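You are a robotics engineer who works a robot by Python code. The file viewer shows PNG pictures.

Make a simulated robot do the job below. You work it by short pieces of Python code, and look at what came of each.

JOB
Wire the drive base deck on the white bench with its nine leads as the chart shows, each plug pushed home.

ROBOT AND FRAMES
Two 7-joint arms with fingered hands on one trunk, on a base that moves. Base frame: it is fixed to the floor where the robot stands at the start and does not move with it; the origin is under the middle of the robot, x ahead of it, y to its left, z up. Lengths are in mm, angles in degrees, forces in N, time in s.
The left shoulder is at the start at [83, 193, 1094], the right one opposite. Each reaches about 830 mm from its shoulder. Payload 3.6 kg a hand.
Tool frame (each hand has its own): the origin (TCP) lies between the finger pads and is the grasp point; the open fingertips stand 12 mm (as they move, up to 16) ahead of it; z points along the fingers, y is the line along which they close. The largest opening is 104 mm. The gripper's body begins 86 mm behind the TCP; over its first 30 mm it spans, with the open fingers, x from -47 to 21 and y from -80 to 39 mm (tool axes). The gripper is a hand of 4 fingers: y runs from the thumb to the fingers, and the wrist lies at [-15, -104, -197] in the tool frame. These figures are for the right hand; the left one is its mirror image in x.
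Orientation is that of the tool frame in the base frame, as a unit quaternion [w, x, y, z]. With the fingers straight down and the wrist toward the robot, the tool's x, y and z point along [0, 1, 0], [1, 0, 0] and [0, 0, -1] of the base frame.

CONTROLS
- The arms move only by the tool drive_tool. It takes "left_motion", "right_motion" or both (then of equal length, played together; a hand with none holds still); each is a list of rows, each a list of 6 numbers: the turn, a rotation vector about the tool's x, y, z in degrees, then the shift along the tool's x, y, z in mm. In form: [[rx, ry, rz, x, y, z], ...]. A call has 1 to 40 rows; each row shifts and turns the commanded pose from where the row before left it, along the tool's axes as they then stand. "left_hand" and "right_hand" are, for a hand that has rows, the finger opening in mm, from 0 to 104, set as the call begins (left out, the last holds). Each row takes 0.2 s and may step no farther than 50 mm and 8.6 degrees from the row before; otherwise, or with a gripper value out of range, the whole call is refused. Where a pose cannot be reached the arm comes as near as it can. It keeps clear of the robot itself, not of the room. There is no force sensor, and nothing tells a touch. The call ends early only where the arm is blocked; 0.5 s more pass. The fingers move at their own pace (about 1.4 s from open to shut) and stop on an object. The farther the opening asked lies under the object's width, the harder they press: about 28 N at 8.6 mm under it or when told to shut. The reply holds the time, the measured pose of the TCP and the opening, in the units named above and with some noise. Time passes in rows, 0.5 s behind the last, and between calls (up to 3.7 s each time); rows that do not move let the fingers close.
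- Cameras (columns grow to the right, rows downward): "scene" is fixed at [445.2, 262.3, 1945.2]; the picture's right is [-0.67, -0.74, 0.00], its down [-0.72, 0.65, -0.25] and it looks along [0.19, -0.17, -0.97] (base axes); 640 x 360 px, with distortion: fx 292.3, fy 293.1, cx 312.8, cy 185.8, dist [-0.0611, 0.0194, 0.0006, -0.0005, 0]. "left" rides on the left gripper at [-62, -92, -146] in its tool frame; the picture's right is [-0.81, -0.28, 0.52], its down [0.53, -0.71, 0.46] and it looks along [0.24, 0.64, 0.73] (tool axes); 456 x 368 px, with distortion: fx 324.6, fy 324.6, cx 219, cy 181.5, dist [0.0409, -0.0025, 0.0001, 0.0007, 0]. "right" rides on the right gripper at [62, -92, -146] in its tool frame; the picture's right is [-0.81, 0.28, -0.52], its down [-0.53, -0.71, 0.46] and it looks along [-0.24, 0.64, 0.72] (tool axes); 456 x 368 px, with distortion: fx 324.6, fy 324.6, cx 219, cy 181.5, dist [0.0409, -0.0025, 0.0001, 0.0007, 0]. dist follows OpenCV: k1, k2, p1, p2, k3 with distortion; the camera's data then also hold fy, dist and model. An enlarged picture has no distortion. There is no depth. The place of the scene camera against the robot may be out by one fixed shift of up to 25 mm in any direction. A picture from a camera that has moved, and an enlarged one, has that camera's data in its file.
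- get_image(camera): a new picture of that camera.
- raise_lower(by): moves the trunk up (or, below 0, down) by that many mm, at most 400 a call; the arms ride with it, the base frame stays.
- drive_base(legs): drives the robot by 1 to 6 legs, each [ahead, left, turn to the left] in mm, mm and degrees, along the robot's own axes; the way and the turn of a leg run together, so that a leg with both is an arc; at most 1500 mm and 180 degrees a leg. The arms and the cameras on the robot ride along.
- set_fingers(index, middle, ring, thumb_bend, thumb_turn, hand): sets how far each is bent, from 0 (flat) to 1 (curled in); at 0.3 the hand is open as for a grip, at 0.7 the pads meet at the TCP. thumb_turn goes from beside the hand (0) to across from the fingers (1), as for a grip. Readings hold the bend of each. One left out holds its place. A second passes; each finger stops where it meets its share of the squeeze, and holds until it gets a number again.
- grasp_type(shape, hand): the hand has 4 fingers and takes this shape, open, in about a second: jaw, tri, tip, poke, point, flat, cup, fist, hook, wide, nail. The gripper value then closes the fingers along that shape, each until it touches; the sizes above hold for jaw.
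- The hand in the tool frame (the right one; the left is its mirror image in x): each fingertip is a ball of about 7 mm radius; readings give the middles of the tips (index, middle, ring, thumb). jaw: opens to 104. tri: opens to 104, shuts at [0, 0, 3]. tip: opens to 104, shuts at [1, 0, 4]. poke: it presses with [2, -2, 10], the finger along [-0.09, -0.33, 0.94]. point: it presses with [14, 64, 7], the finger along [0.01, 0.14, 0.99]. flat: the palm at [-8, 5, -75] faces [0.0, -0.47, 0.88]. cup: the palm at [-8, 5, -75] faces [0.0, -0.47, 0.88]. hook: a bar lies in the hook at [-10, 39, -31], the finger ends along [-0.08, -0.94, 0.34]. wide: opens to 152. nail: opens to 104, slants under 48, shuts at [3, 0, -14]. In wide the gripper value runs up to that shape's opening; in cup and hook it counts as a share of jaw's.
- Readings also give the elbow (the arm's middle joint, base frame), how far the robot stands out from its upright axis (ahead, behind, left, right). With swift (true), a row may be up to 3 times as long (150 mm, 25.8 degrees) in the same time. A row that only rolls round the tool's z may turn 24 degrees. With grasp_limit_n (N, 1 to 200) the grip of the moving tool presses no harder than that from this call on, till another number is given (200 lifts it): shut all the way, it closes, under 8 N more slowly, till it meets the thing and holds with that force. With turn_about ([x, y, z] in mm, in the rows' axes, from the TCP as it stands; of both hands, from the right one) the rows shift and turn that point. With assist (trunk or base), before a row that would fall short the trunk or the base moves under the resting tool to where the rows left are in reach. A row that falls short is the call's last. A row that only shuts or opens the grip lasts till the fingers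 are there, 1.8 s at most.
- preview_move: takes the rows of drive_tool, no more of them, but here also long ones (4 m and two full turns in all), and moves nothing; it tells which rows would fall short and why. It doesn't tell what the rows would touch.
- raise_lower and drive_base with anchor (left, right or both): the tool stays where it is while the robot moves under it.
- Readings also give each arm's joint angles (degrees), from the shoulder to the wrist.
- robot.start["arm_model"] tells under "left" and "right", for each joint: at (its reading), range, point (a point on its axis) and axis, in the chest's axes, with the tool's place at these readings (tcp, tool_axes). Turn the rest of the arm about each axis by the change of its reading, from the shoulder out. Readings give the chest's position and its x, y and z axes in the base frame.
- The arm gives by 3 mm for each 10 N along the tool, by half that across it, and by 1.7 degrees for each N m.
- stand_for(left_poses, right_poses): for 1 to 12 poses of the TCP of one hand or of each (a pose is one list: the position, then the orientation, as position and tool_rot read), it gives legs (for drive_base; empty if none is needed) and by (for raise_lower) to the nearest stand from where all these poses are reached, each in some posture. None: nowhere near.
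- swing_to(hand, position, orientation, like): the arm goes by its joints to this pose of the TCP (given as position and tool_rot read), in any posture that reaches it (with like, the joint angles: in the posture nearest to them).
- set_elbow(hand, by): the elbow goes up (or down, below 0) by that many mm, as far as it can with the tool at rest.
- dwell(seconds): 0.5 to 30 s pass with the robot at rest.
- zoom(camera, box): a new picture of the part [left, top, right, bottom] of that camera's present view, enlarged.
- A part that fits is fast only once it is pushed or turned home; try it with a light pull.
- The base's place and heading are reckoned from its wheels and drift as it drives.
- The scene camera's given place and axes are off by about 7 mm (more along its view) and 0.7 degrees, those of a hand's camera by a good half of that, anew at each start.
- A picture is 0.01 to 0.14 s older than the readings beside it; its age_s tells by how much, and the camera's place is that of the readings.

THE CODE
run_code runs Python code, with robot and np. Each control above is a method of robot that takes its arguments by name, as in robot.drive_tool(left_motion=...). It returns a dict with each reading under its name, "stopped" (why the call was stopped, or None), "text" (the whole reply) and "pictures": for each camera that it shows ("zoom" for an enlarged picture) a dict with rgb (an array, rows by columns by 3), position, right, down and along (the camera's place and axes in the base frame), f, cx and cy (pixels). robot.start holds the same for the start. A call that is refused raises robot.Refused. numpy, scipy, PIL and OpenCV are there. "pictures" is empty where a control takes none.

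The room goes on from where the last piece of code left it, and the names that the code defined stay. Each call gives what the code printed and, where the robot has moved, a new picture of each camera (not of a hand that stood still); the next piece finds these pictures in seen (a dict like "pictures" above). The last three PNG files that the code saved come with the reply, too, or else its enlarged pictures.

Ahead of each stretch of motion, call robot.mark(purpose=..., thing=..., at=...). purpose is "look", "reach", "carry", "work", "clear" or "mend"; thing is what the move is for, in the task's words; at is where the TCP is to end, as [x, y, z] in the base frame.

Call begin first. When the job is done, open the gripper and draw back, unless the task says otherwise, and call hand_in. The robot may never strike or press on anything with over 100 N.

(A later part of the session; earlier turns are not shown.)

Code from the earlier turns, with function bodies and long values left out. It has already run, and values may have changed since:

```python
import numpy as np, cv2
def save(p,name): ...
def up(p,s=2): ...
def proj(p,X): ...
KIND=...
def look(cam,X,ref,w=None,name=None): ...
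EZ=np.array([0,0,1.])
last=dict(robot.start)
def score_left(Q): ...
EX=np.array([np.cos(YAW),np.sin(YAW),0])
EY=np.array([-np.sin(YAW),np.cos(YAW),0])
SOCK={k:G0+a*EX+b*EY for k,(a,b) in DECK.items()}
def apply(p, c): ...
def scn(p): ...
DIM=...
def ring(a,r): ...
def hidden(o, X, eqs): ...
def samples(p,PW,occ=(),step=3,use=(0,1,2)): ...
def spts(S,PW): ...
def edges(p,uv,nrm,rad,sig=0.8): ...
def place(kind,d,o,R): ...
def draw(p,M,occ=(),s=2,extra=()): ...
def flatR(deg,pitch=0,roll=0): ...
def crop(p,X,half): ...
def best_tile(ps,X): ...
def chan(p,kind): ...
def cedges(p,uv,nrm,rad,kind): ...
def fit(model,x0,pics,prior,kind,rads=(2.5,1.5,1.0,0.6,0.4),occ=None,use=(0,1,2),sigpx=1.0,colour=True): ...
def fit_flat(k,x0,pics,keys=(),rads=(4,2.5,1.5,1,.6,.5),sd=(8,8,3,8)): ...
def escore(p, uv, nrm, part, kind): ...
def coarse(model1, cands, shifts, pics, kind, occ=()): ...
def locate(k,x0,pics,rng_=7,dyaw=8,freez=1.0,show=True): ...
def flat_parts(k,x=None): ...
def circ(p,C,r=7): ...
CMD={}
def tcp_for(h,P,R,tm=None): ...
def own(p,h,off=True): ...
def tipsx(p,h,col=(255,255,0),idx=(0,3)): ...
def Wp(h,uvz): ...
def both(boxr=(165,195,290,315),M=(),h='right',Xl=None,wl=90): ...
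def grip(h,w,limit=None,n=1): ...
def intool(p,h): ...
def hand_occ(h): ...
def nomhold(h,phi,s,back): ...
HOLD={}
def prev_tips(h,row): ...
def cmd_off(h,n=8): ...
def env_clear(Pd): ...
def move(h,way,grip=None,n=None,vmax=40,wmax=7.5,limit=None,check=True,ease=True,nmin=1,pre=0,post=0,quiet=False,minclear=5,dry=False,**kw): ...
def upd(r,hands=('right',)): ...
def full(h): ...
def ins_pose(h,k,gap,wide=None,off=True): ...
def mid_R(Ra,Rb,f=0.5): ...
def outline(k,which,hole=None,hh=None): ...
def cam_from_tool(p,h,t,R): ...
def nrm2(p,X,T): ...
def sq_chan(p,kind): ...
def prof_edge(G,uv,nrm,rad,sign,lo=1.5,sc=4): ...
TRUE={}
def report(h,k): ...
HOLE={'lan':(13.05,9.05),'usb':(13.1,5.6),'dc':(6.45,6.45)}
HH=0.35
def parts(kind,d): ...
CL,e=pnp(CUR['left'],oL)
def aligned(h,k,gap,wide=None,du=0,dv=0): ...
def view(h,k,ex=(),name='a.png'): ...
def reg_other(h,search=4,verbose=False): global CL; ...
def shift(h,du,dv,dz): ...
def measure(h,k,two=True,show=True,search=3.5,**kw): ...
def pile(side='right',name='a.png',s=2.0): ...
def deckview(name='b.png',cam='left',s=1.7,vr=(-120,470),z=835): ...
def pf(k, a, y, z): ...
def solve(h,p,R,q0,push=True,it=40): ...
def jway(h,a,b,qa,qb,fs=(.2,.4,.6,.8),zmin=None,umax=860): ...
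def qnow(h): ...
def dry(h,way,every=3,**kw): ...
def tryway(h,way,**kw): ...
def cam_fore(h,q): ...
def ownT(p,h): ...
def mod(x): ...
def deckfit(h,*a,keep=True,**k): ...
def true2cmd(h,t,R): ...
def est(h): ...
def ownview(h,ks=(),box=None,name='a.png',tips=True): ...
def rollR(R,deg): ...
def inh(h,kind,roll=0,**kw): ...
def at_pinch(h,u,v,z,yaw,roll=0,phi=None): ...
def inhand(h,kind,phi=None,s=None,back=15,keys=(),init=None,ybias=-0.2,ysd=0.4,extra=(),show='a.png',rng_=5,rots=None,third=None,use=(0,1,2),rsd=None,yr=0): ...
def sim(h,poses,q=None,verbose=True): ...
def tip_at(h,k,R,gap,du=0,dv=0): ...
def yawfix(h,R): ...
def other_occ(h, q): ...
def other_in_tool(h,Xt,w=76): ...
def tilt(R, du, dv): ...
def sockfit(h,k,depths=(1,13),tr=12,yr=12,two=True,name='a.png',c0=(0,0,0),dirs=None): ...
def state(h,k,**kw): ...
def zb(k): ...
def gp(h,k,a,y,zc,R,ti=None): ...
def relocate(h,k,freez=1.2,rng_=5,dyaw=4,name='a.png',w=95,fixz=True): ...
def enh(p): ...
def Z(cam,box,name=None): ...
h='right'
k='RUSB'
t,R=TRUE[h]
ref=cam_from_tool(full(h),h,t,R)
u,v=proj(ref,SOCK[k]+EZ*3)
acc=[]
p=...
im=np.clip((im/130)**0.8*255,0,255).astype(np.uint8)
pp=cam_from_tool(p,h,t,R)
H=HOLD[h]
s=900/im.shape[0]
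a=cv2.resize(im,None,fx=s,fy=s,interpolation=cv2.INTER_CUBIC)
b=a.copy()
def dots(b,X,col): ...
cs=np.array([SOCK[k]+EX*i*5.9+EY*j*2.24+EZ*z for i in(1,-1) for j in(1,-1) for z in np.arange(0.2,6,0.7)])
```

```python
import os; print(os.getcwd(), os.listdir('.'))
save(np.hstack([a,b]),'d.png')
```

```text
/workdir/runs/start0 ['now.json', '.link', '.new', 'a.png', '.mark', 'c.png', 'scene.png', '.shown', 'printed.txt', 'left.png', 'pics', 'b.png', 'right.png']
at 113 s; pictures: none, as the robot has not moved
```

View /workdir/runs/start0/d.png

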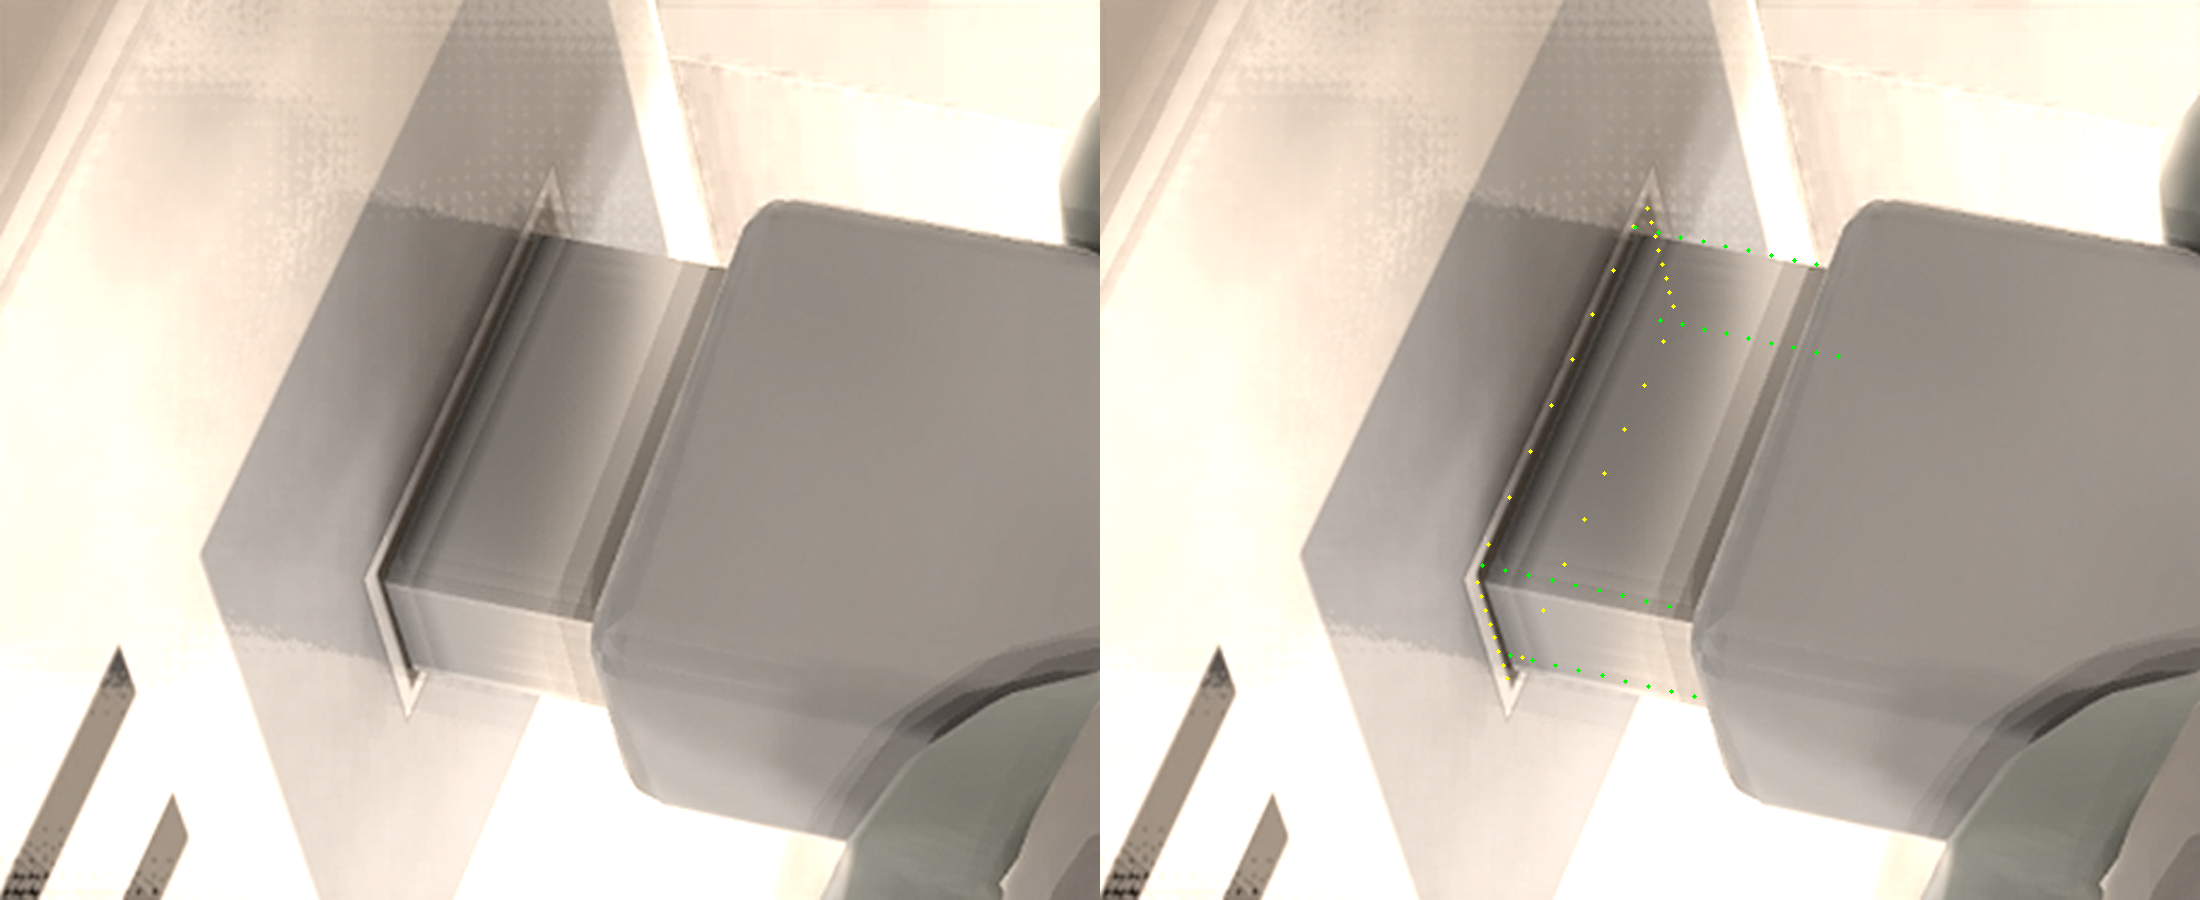

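```python
c0=CMD[h]
r=move(h,[shift(h,0.8,0,0),shift(h,0.8,0,-2.0)],n=3,post=1,vmax=3)
x=state(h,k,depths=(1,7),tr=6,yr=6)
```

```text
right rows 3 max err 0.0 min clear 16 (sphere 9) min margin 21 end [ 51.  23. -57.  81. -19. -94.  32.] elbow [ 569.   33. 1038.]
t=113.8 stopped=None | right uvz=[867.57 102.46 862.9 ] w=11.1 tips=[[1.2, 12.3, 3.8], [0.3, -12.3, 1.9]] q=[52, 24, -59, 82, -17, -94, 33] elbow=[ 572.   30. 1042.]
  read-cmd [0.85 1.03 5.48] ang 0.32
deck: true-cmd [2.08 1.28 5.35] true-read [ 1.24  0.25 -0.12] rot [-0.16  0.46 -0.1 ] [] sd [0.05 0.14 0.05] DUSB:30/30,32/32 RUSB:34/40,10/12
  TIP rel RUSB [-0.27  0.63 -3.11] front z 5.84 tilt u,v -1.4 0.8 yaw -0.2
in RUSB: off -0.2 0.3 depth 2.83 (of 8.9) tilt -1.9 -0.3 yaw -1.0 inl 0.73 tips in plug axes [-14.49  12.56  -1.18 -16.05 -12.08  -1.19]
at 114 s; pictures: scene, a.png
```

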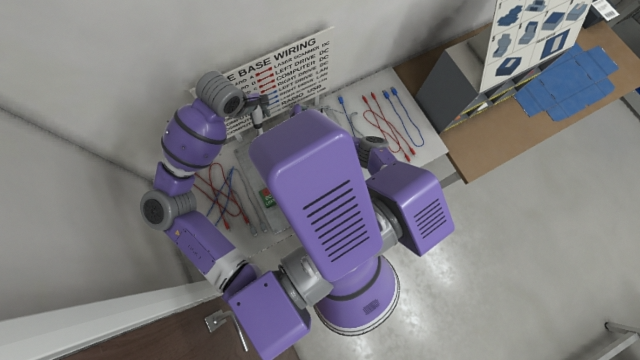

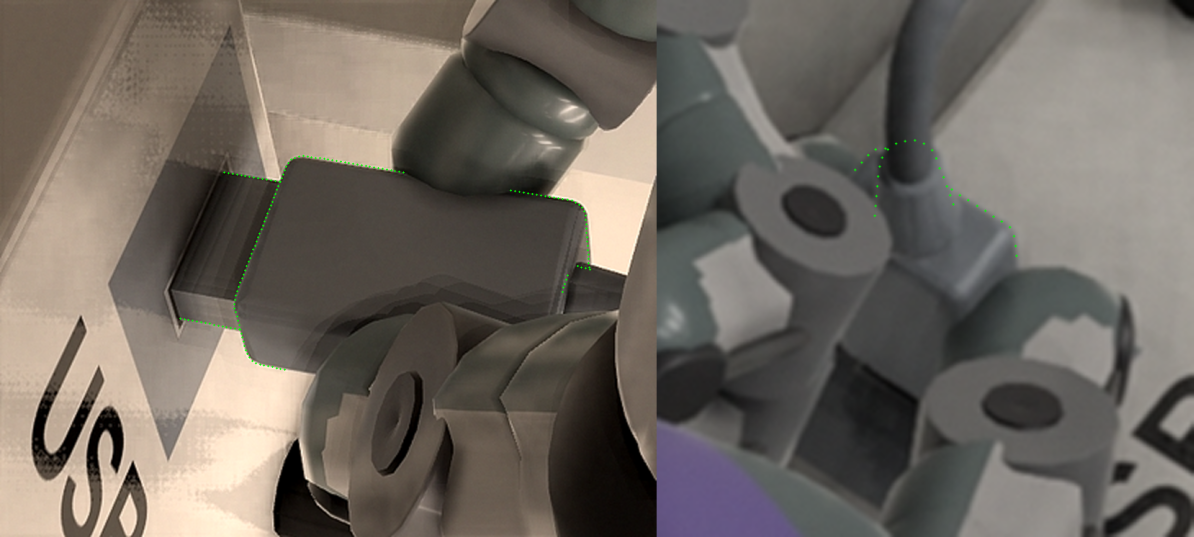

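```python
r=move(h,[shift(h,0.0,0,-3.0)],n=2,post=1,vmax=3)
x=state(h,k,depths=(2,8),tr=6,yr=6)
```

```text
right rows 2 max err 0.0 min clear 16 (sphere 9) min margin 21 end [ 51.  23. -58.  81. -18. -93.  33.] elbow [ 569.   34. 1038.]
t=114.9 stopped=None | right uvz=[866.5  101.77 859.5 ] w=11.5 tips=[[0.4, 12.0, 4.2], [-1.1, -12.2, 1.6]] q=[52, 24, -59, 81, -17, -94, 33] elbow=[ 569.   32. 1041.]
  read-cmd [-0.22  0.35  5.08] ang 0.35
deck: true-cmd [2.04 1.17 5.93] true-read [2.26 0.83 0.85] rot [-0.21  0.3  -0.16] [] sd [0.05 0.14 0.05] DUSB:30/30,32/32 RUSB:34/39,17/20
  TIP rel RUSB [-0.31  0.16 -5.26] front z 3.68 tilt u,v -1.8 -0.2 yaw -1.1
in RUSB: off -0.2 0.2 depth 4.17 (of 8.9) tilt -0.9 0.1 yaw -1.6 inl 0.69 tips in plug axes [-13.58  12.57  -0.52 -16.42 -11.64  -0.53]
at 115 s; pictures: scene, a.png
```

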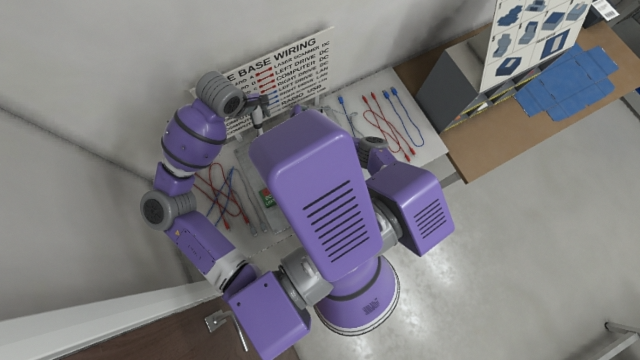

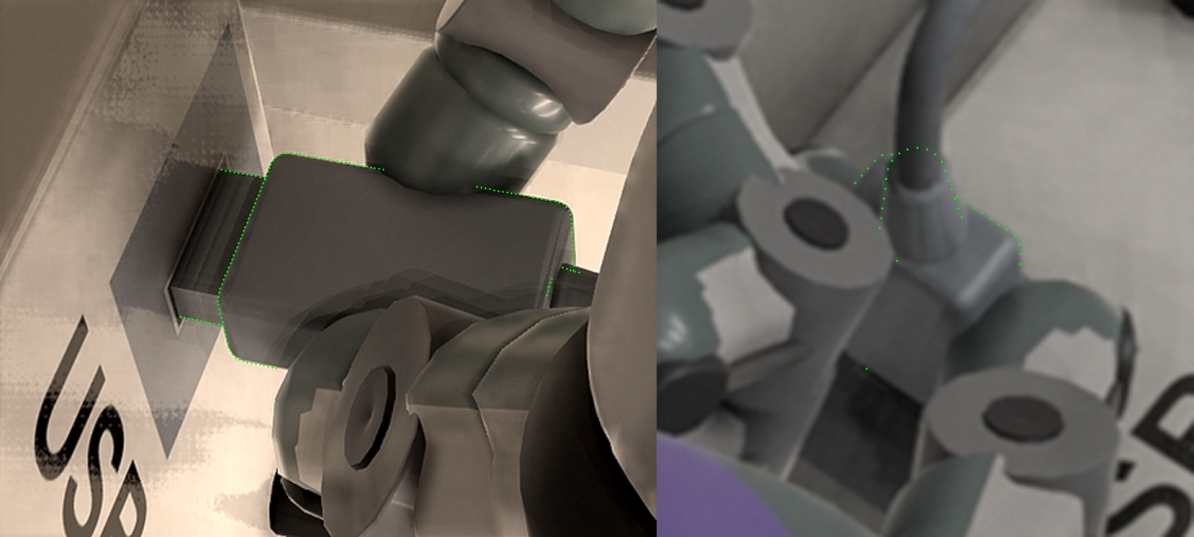

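```python
r=move(h,[shift(h,0.0,0,-7.0)],n=3,post=1,vmax=3)
x=state(h,k,depths=(5,10),tr=6,yr=6)
```

```text
right rows 3 max err 0.0 min clear 16 (sphere 9) min margin 22 end [ 50.  23. -57.  79. -19. -92.  33.] elbow [ 567.   36. 1035.]
t=115.8 stopped=None | right uvz=[867.69 102.8  853.8 ] w=11.1 tips=[[0.4, 11.8, 3.9], [0.3, -11.6, 2.5]] q=[51, 23, -59, 80, -18, -94, 34] elbow=[ 570.   34. 1037.]
  read-cmd [0.96 1.37 6.38] ang 0.32
deck: true-cmd [1.84 1.58 8.09] true-read [0.87 0.21 1.71] rot [-0.19  0.32 -0.31] [] sd [0.05 0.13 0.04] DUSB:30/30,32/32 RUSB:32/34
  TIP rel RUSB [-0.38  0.55 -9.  ] front z -0.05 tilt u,v -0.8 -0.1 yaw -1.7
in RUSB: off -0.2 0.0 depth 8.77 (of 8.9) tilt 0.6 -2.3 yaw 0.2 inl 0.69 tips in plug axes [-13.26  12.68  -0.34 -14.84 -10.7   -1.04]
at 116 s; pictures: scene, right, a.png
```

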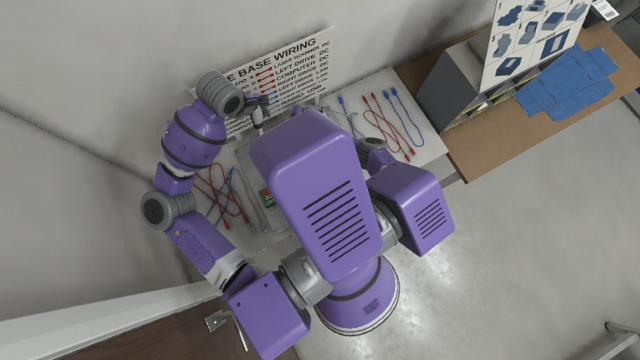

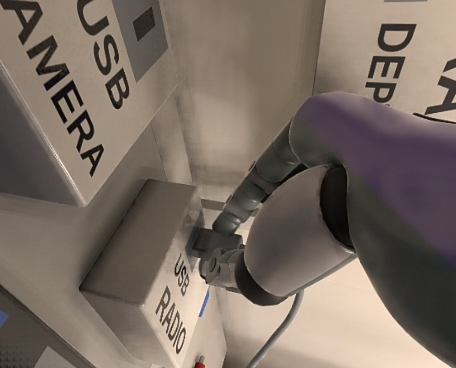

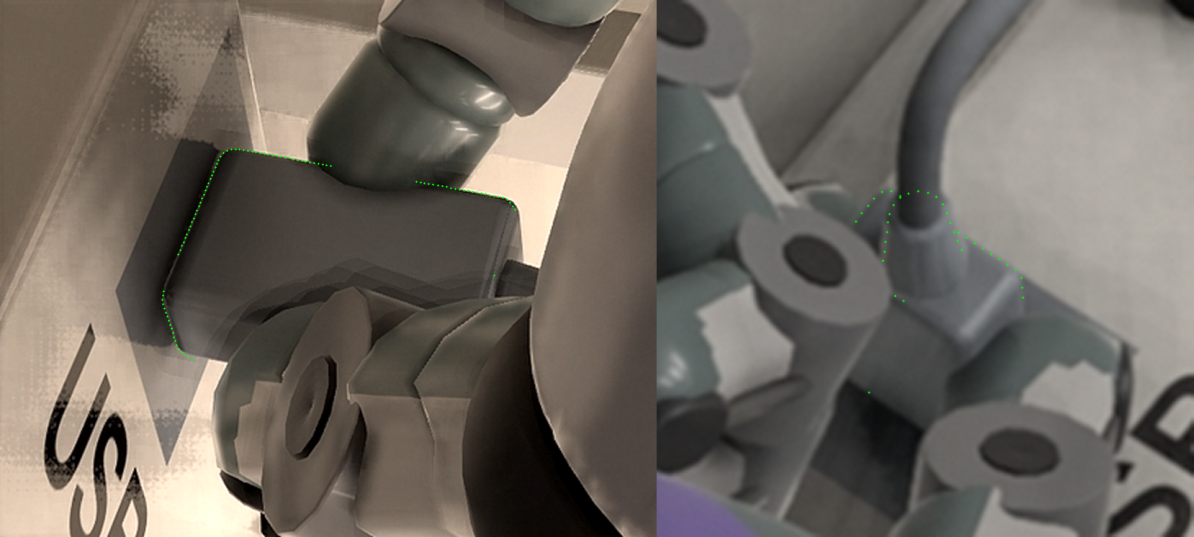

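```python
r=move(h,[shift(h,0.0,-0.5,-1.5)],n=1,post=1,vmax=3)
x=state(h,k,depths=(7,10),tr=3,yr=6,name='b.png')
r=move(h,[shift(h,0.0,0.5,9.5)],n=2,post=1,vmax=6)
x=state(h,k,depths=(7,10),tr=3,yr=6)
```

```text
right rows 1 max err 0.0 min clear 16 (sphere 9) min margin 23 end [ 51.  23. -58.  79. -18. -92.  34.] elbow [ 568.   36. 1037.]
t=116.7 stopped=None | right uvz=[867.96 101.32 856.7 ] w=10.0 tips=[[9.4, 10.4, 5.3], [2.3, -12.5, 3.8]] q=[52, 23, -59, 80, -18, -94, 34] elbow=[ 572.   37. 1038.]
  read-cmd [ 1.24  0.39 10.78] ang 0.76
deck: true-cmd [ 2.92  0.23 11.79] true-read [ 1.69 -0.16  1.01] rot [-0.21  0.14 -0.31] [] sd [0.05 0.12 0.04] DUSB:30/30,32/32 RUSB:24/31,4/21
  TIP rel RUSB [ 1.17 -2.26 -6.55] front z 2.39 tilt u,v 1.1 -2.6 yaw 0.0
in RUSB: off -0.0 0.1 depth 8.87 (of 8.9) tilt -1.4 -0.2 yaw -0.6 inl 0.65 tips in plug axes [ -8.12  11.68  -3.44 -14.24 -11.25   0.25]
right rows 2 max err 0.0 min clear 16 (sphere 9) min margin 22 end [ 51.  23. -58.  80. -18. -93.  32.] elbow [ 568.   34. 1039.]
t=117.8 stopped=None | right uvz=[867.47 102.02 856.8 ] w=10.9 tips=[[4.4, 12.3, 4.3], [-1.1, -13.1, 1.9]] q=[51, 24, -58, 81, -17, -94, 33] elbow=[ 571.   31. 1042.]
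  read-cmd [0.75 0.59 1.38] ang 0.36
deck: true-cmd [2.37 0.91 1.77] true-read [1.62 0.32 0.39] rot [-0.11  0.25 -0.17] [] sd [0.05 0.13 0.04] DUSB:30/30,32/32 RUSB:32/37
  TIP rel RUSB [-1.15  1.48 -9.38] front z -0.44 tilt u,v -2.2 0.3 yaw -0.3
in RUSB: off -0.2 0.1 depth 8.14 (of 8.9) tilt -0.3 3.0 yaw 0.0 inl 0.66 tips in plug axes [-10.86  13.33  -3.04 -17.16 -11.94  -1.43]
at 118 s; pictures: scene, b.png, a.png
```

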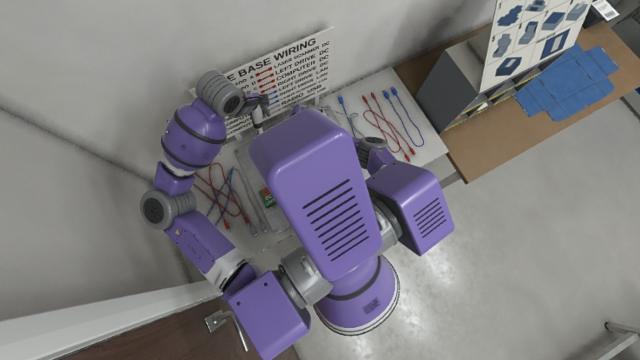

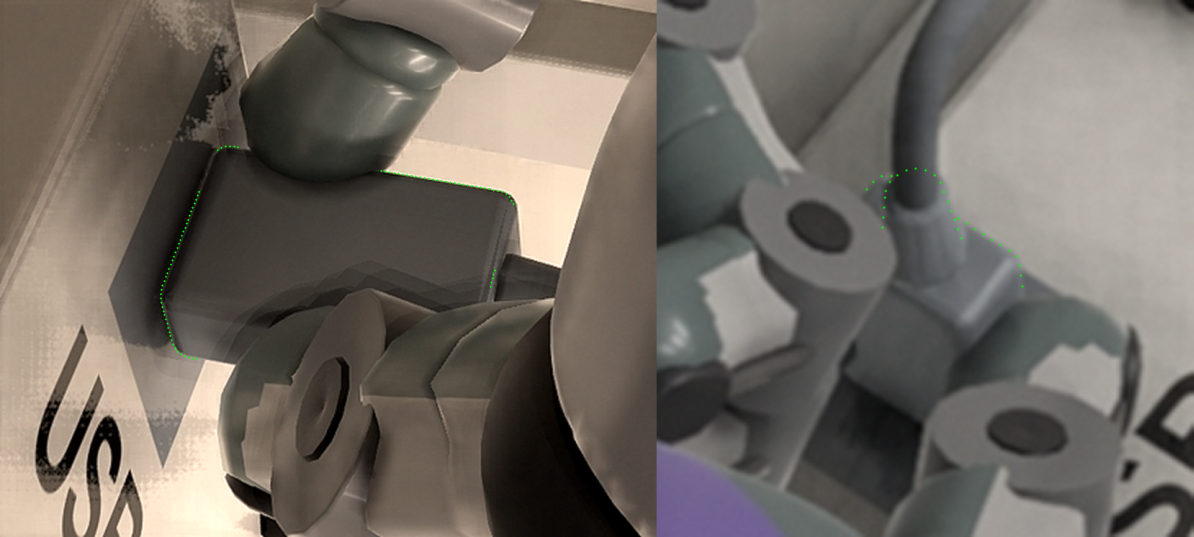

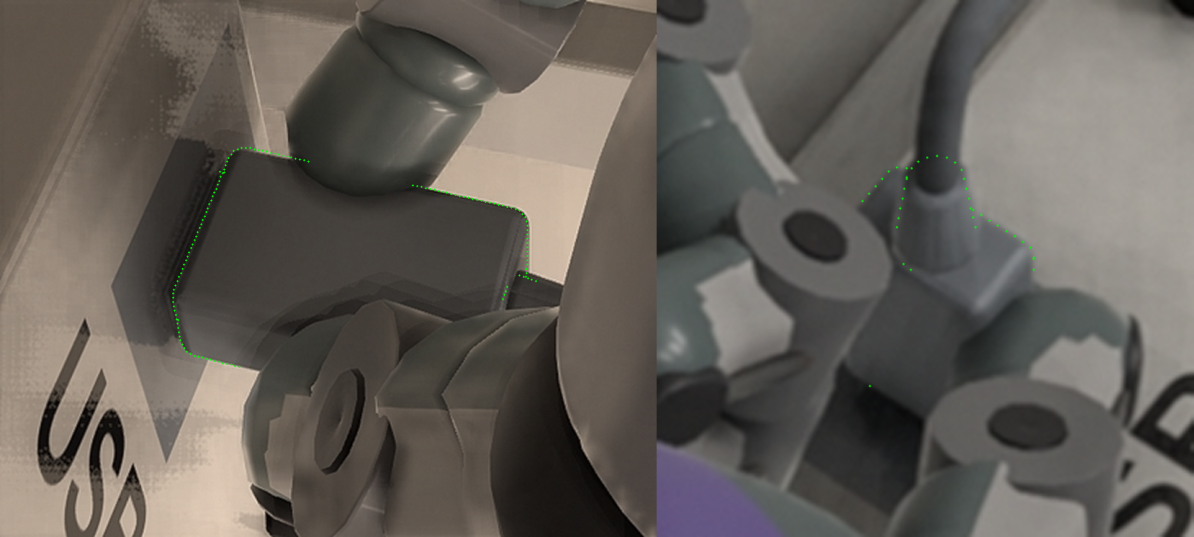

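```python
r=move(h,[shift(h,0.0,0.6,-6.0)],n=2,post=0,vmax=6)
x=state(h,k,depths=(7,10),tr=3,yr=6,name='b.png')
```

```text
right rows 2 max err 0.0 min clear 16 (sphere 9) min margin 22 end [ 50.  23. -58.  80. -19. -93.  33.] elbow [ 569.   35. 1037.]
t=118.7 stopped=None | right uvz=[867.65 104.13 852.7 ] w=9.8 tips=[[1.3, 11.3, 4.4], [-4.6, -13.2, 2.2]] q=[51, 23, -58, 80, -18, -93, 34] elbow=[ 571.   35. 1038.]
  read-cmd [0.93 2.11 3.28] ang 0.52
deck: true-cmd [3.14 2.47 5.04] true-read [2.2  0.37 1.77] rot [-0.2   0.32 -0.3 ] [] sd [0.05 0.14 0.04] DUSB:32/32,32/32 RUSB:31/37
  TIP rel RUSB [  0.75   2.65 -10.86] front z -1.92 tilt u,v 0.1 3.0 yaw 0.1
in RUSB: off 0.0 0.1 depth 7.72 (of 8.9) tilt -4.3 1.2 yaw 3.8 inl 0.68 tips in plug axes [-11.17  12.32  -2.02 -15.7  -12.56  -1.4 ]
at 119 s; pictures: scene, b.png
```

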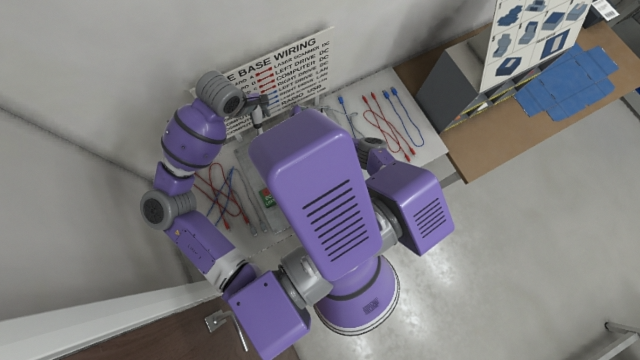

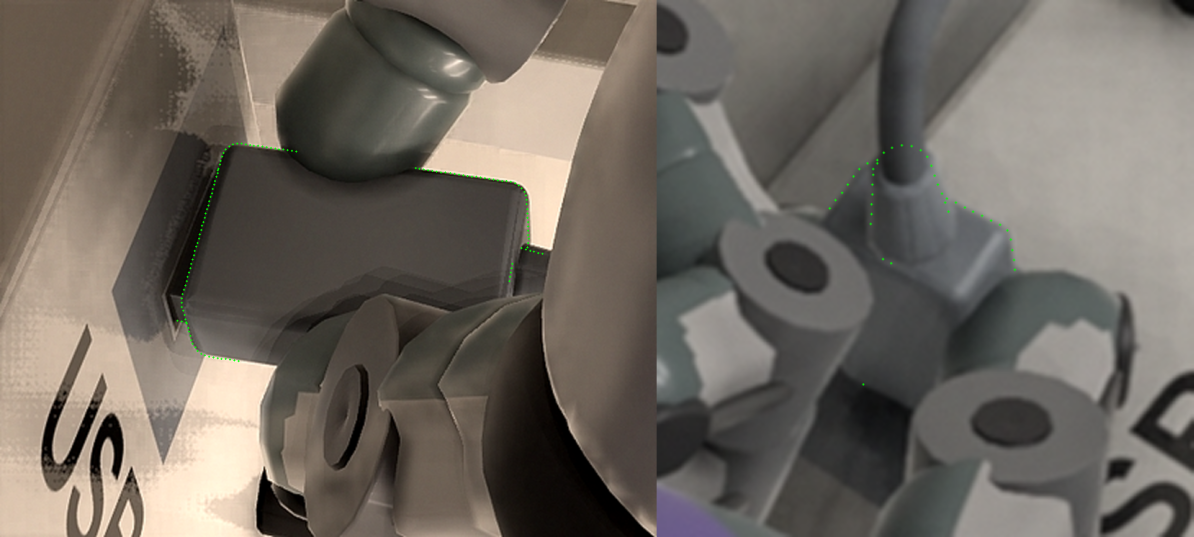

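```python
for i in range(3):
    r=robot.get_image(camera='right'); upd(r)
x=state(h,k,depths=(6,10),tr=6,yr=6,name='b.png')
print({kk:v for kk,v in last.items() if 'right' in kk})
```

```text
t=None stopped=None | right uvz=[867.65 104.13 852.7 ] w=9.8 tips=[[1.3, 11.3, 4.4], [-4.6, -13.2, 2.2]] q=[51, 23, -58, 80, -18, -93, 34] elbow=[ 571.   35. 1038.]
['taken']
t=None stopped=None | right uvz=[867.65 104.13 852.7 ] w=9.8 tips=[[1.3, 11.3, 4.4], [-4.6, -13.2, 2.2]] q=[51, 23, -58, 80, -18, -93, 34] elbow=[ 571.   35. 1038.]
['taken']
t=None stopped=None | right uvz=[867.65 104.13 852.7 ] w=9.8 tips=[[1.3, 11.3, 4.4], [-4.6, -13.2, 2.2]] q=[51, 23, -58, 80, -18, -93, 34] elbow=[ 571.   35. 1038.]
['taken']
deck: true-cmd [3.14 2.52 5.03] true-read [2.21 0.41 1.76] rot [-0.15  0.33 -0.24] [] sd [0.06 0.16 0.05] DUSB:32/32,32/32 RUSB:36/37,16/17
  TIP rel RUSB [-0.53  0.33 -7.71] front z 1.21 tilt u,v -4.3 1.3 yaw 3.9
in RUSB: off 0.1 0.1 depth 7.74 (of 8.9) tilt -4.3 1.3 yaw 3.6 inl 0.68 tips in plug axes [-11.17  12.29  -2.1  -15.71 -12.58  -1.38]
{'right_position': [866.4, -114.1, 852.7], 'right_tool_rot': [0.268, 0.703, 0.562, -0.343], 'right_gripper_width': 9.8, 'right_shape': 'tip', 'right_bend': [0.66, 1.0, 1.0, 0.66, 1.0], 'right_fingertips': [[1.3, 11.3, 4.4], [-7.6, -2.0, -59.0], [-24.6, -3.3, -64.9], [-4.6, -13.2, 2.2]], 'right_joint angles': [51.2, 23.0, -58.5, 80.3, -17.9, -93.3, 33.5], 'right_elbow': [561.7, -107.1, 1037.9], "right joints allow a turn about the tool's z of": [60.0, -110.0]}
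at 119 s; pictures: b.png
```

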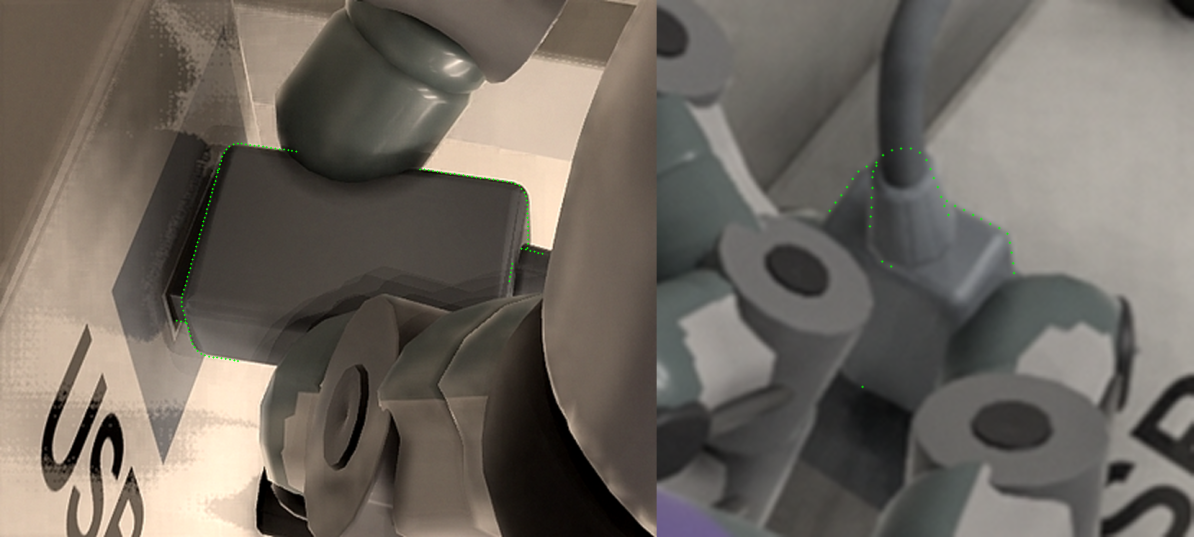

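```python
robot.mark(purpose='mend',thing='grey plug in RADIO USB',at=shift(h,-0.9,-0.5,-1)[0].tolist())
r=move(h,[shift(h,-0.9,-0.5,6.5)],n=2,grip=22,pre=3,post=1,vmax=6)
x=state(h,k,depths=(6,10),tr=6,yr=6,name='b.png')
```

```text
right rows 2 max err 0.0 min clear 16 (sphere 9) min margin 21 end [ 50.  23. -57.  81. -19. -94.  32.] elbow [ 569.   33. 1038.]
t=121.3 stopped=None | right uvz=[864.92 102.3  857.8 ] w=22.9 tips=[[-0.6, 17.9, 4.1], [-0.1, -19.1, 2.9]] q=[51, 24, -58, 82, -18, -94, 33] elbow=[ 572.   33. 1037.]
  read-cmd [-0.9   0.77  1.88] ang 0.29
deck: true-cmd [1.12 1.12 3.27] true-read [2.02 0.34 1.39] rot [-0.05  0.34 -0.22] [] sd [0.05 0.13 0.04] DUSB:30/30,32/32 RUSB:32/40,15/21
  TIP rel RUSB [-3.58 -1.6  -2.96] front z 5.95 tilt u,v -4.7 1.3 yaw 3.5
in RUSB: off -0.3 -0.1 depth 7.63 (of 8.9) tilt 0.2 1.9 yaw 2.5 inl 0.62 tips in plug axes [-16.3   17.17   0.13 -17.53 -19.76  -2.16]
at 121 s; pictures: scene, right, b.png
```

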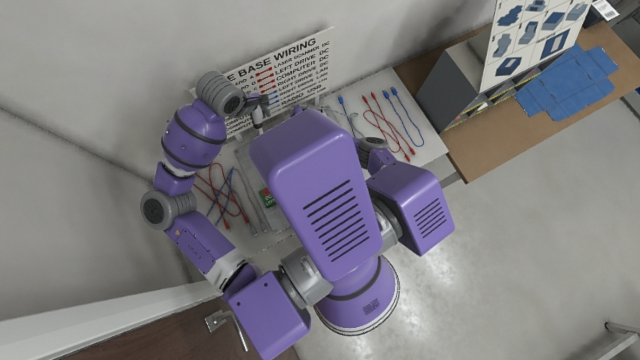

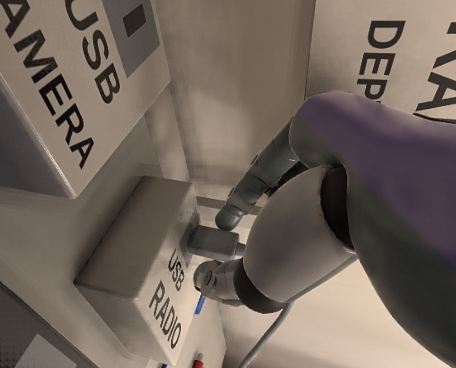

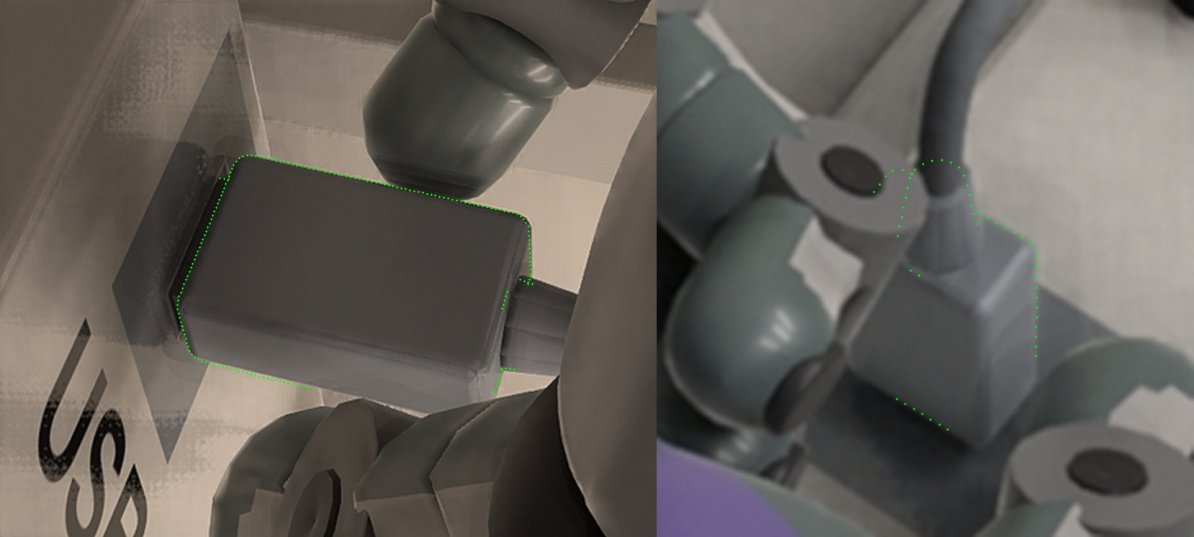

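```python
r=move(h,[shift(h,1.2,-0.6,0)],n=1,grip=6,post=4)
robot.mark(purpose='work',thing='grey plug home in RADIO USB',at=shift(h,0,0,-2)[0].tolist())
r=move(h,[shift(h,0.2,-0.3,-7.3)],n=2,post=1,vmax=6)
x=state(h,k,depths=(7,10),tr=3,yr=6,name='b.png')
```

```text
right rows 1 max err 0.0 min clear 15 (sphere 9) min margin 22 end [ 51.  23. -58.  80. -18. -93.  33.] elbow [ 569.   33. 1039.]
t=122.8 stopped=None | right uvz=[865.07 102.13 857.5 ] w=11.0 tips=[[0.5, 13.2, 3.7], [-0.2, -11.9, 1.6]] q=[51, 24, -58, 82, -17, -94, 33] elbow=[ 570.   30. 1040.]
  read-cmd [-1.95  1.2   1.58] ang 0.36
right rows 2 max err 0.0 min clear 15 (sphere 9) min margin 22 end [ 51.  23. -58.  79. -19. -92.  33.] elbow [ 568.   36. 1037.]
t=123.7 stopped=None | right uvz=[868.54 102.71 854.  ] w=11.8 tips=[[0.5, 13.2, 3.7], [-2.3, -11.9, 2.2]] q=[51, 23, -58, 80, -18, -93, 33] elbow=[ 573.   34. 1039.]
  read-cmd [1.31 2.08 5.38] ang 0.49
deck: true-cmd [2.45 1.93 7.39] true-read [ 1.14 -0.15  2.01] rot [-0.17  0.36 -0.28] [] sd [0.05 0.14 0.04] DUSB:30/30,32/32 RUSB:30/36,10/10
  TIP rel RUSB [  2.68  -0.   -10.79] front z -1.85 tilt u,v 0.6 1.7 yaw 2.6
in RUSB: off 0.2 0.1 depth 8.08 (of 8.9) tilt -5.4 0.3 yaw -0.3 inl 0.65 tips in plug axes [-14.55  13.18  -0.87 -15.63 -12.07   0.24]
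at 124 s; pictures: scene, right, b.png
```

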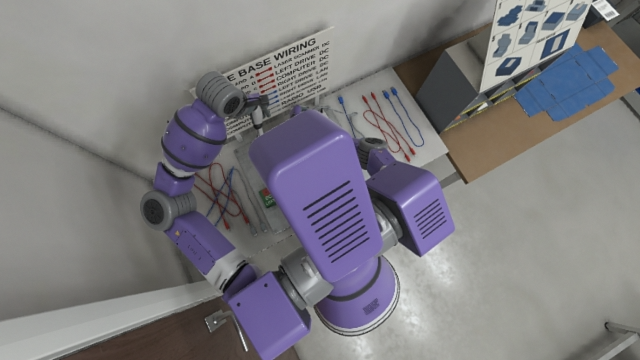

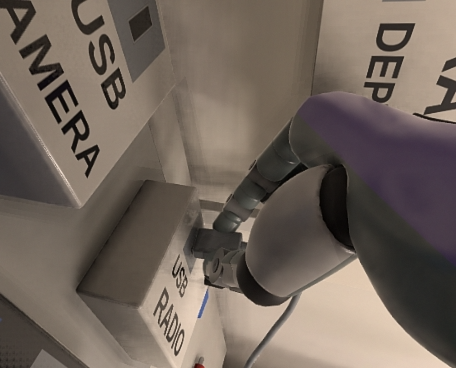

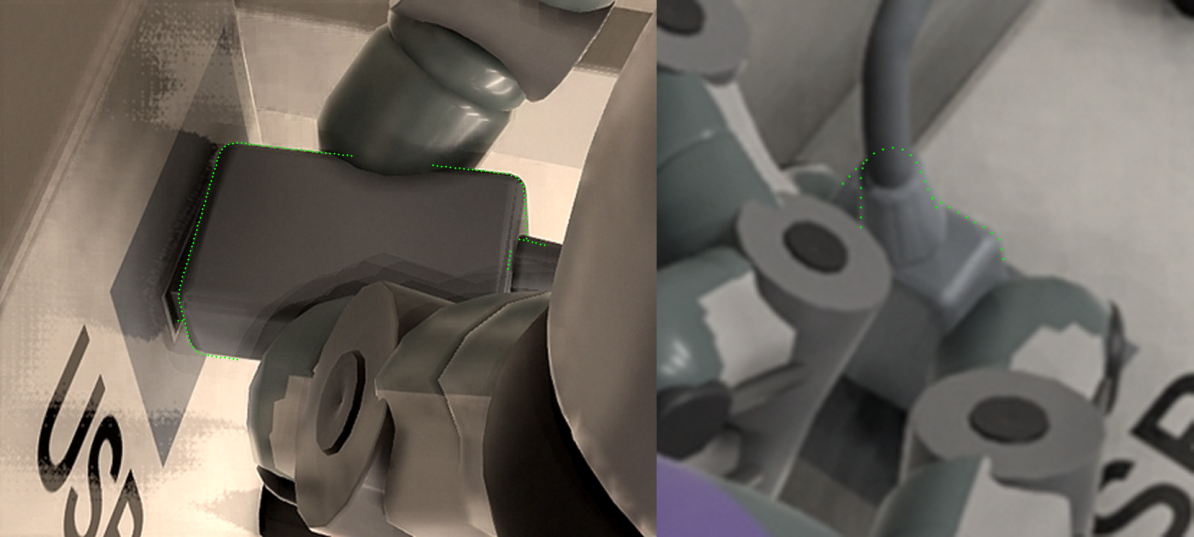

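```python
r=move(h,[shift(h,-2.0,0.0,-0.8)],n=1,post=1,vmax=6)
x=state(h,k,depths=(7,10),tr=3,yr=6,name='b.png')
```

```text
right rows 1 max err 0.0 min clear 17 (sphere 9) min margin 22 end [ 50.  23. -58.  80. -18. -93.  33.] elbow [ 567.   34. 1037.]
t=124.6 stopped=None | right uvz=[867.03 102.12 855.9 ] w=11.5 tips=[[7.4, 13.8, 4.2], [-1.4, -11.2, 2.1]] q=[51, 23, -58, 80, -18, -93, 33] elbow=[ 570.   36. 1039.]
  read-cmd [1.81 1.49 8.08] ang 0.71
deck: true-cmd [4.2  1.25 8.88] true-read [ 2.39 -0.24  0.8 ] rot [-0.16  0.3  -0.14] [] sd [0.06 0.14 0.05] DUSB:30/30,32/32 RUSB:25/37,15/19
  TIP rel RUSB [-0.68 -0.58 -7.37] front z 1.54 tilt u,v -5.2 0.3 yaw -0.3
in RUSB: off 0.5 0.0 depth 8.36 (of 8.9) tilt -3.9 -1.1 yaw 2.7 inl 0.60 tips in plug axes [ -9.55  14.12  -3.1  -16.21 -11.43   0.03]
at 125 s; pictures: scene, b.png
```

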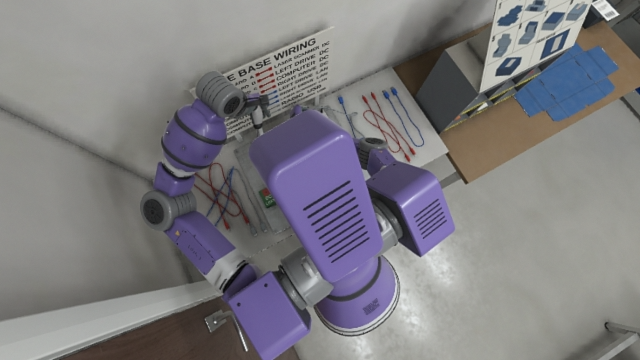

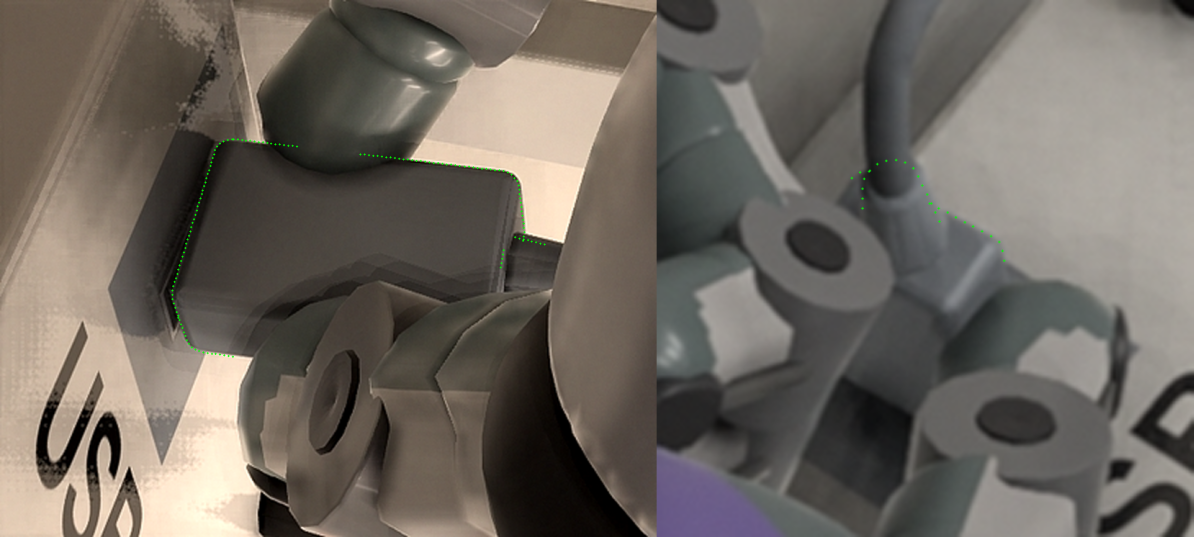

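```python
r=move(h,[shift(h,1.0,0.0,7.0)],n=2,grip=22,pre=2,post=1,vmax=6)
x=state(h,k,depths=(7,10),tr=3,yr=6,name='b.png')
```

```text
right rows 2 max err 0.0 min clear 16 (sphere 9) min margin 22 end [ 50.  23. -57.  81. -19. -93.  32.] elbow [ 568.   33. 1037.]
t=126.7 stopped=None | right uvz=[866.87 101.14 856.4 ] w=24.5 tips=[[1.9, 19.4, 4.5], [-0.3, -17.2, 3.8]] q=[51, 24, -58, 81, -18, -94, 33] elbow=[ 569.   31. 1040.]
  read-cmd [0.65 0.52 1.58] ang 0.29
deck: true-cmd [2.48 0.52 2.42] true-read [1.83 0.   0.84] rot [-0.14  0.32 -0.25] [] sd [0.05 0.13 0.04] DUSB:28/28,32/32 RUSB:32/36,3/17
  TIP rel RUSB [-1.12 -0.82 -7.78] front z 1.13 tilt u,v -4.5 -1.0 yaw 2.7
in RUSB: off 0.3 -0.6 depth 7.54 (of 8.9) tilt 1.0 -3.4 yaw 7.0 inl 0.63 tips in plug axes [-11.76  19.71   2.94 -15.18 -16.69   0.06]
at 127 s; pictures: scene, right, b.png
```

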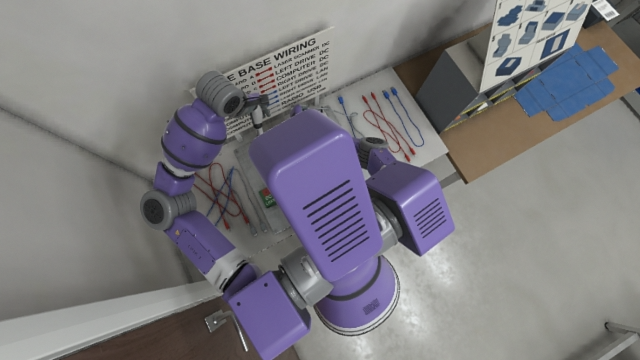

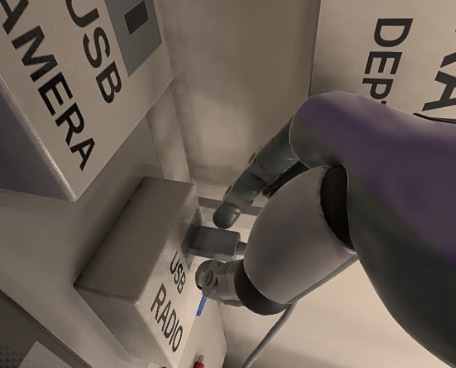

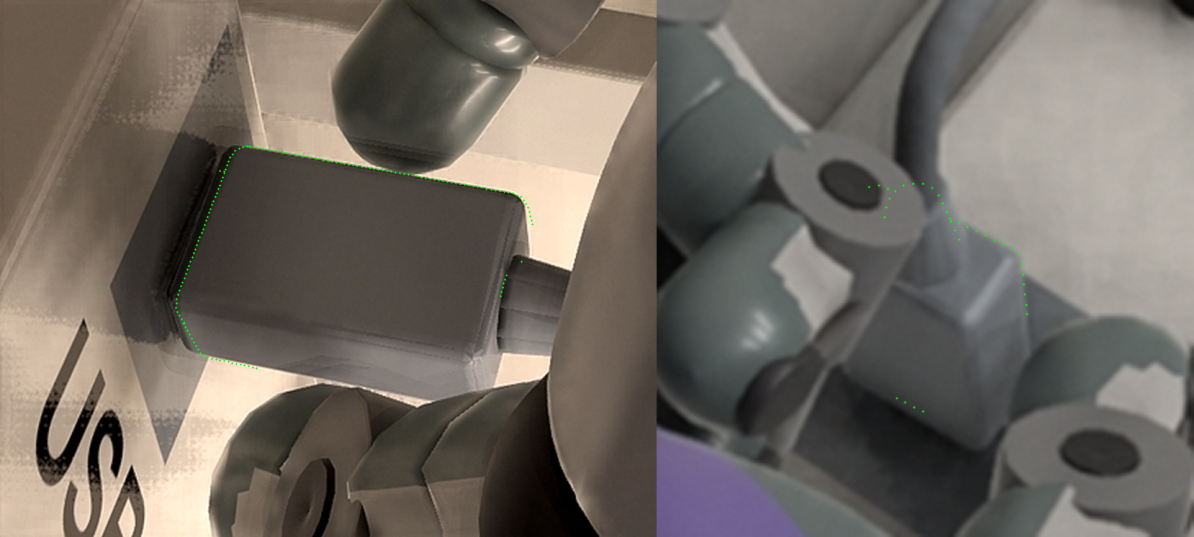

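```python
def gapview(h,k,w=22,g=130,n=4,name='a.png',ds=(0,1,2)):
    t,R=TRUE[h]; ref=cam_from_tool(full(h),h,t,R); u,v=proj(ref,SOCK[k]+EZ*4)
    acc=[]
    for i in range(n): p=Z(h,[u-w,v-w*.8,u+w,v+w*.8]); acc.append(p['rgb'].astype(float))
    im=np.clip((np.mean(acc,0)/g)**0.8*255,0,255).astype(np.uint8); pp=cam_from_tool(p,h,t,R); s=1.6
    a=cv2.resize(im,None,fx=s,fy=s,interpolation=cv2.INTER_CUBIC); b=a.copy(); d=DIM[KIND[k]]
    def dots(X,col):
        for q in proj(pp,X): cv2.circle(b,(int((q[0]+.5)*s),int((q[1]+.5)*s)),1,col,-1)
    dots(outline(k,'hole')[0],(255,255,0)); dots(outline(k,'sq')[0],(255,255,0))
    sv=np.sign((ref['position']-SOCK[k])@EY)
    for z,col in zip(ds,((0,255,0),(255,0,0),(0,0,255))):
        r=d['r']; dots(np.array([SOCK[k]+EX*i+EY*sv*(d['T']/2-r*.3)+EZ*(z+r*.1) for i in np.arange(-6,6.1,1.5)]),col)
    save(np.hstack([a,b]),name)
gapview(h,k)
q=look('left',SOCK['RLAN']+EZ*10,apply(full('left'),CL)); save(up(q,1.5),'b.png')
```

```text
at 127 s; pictures: a.png, b.png
```

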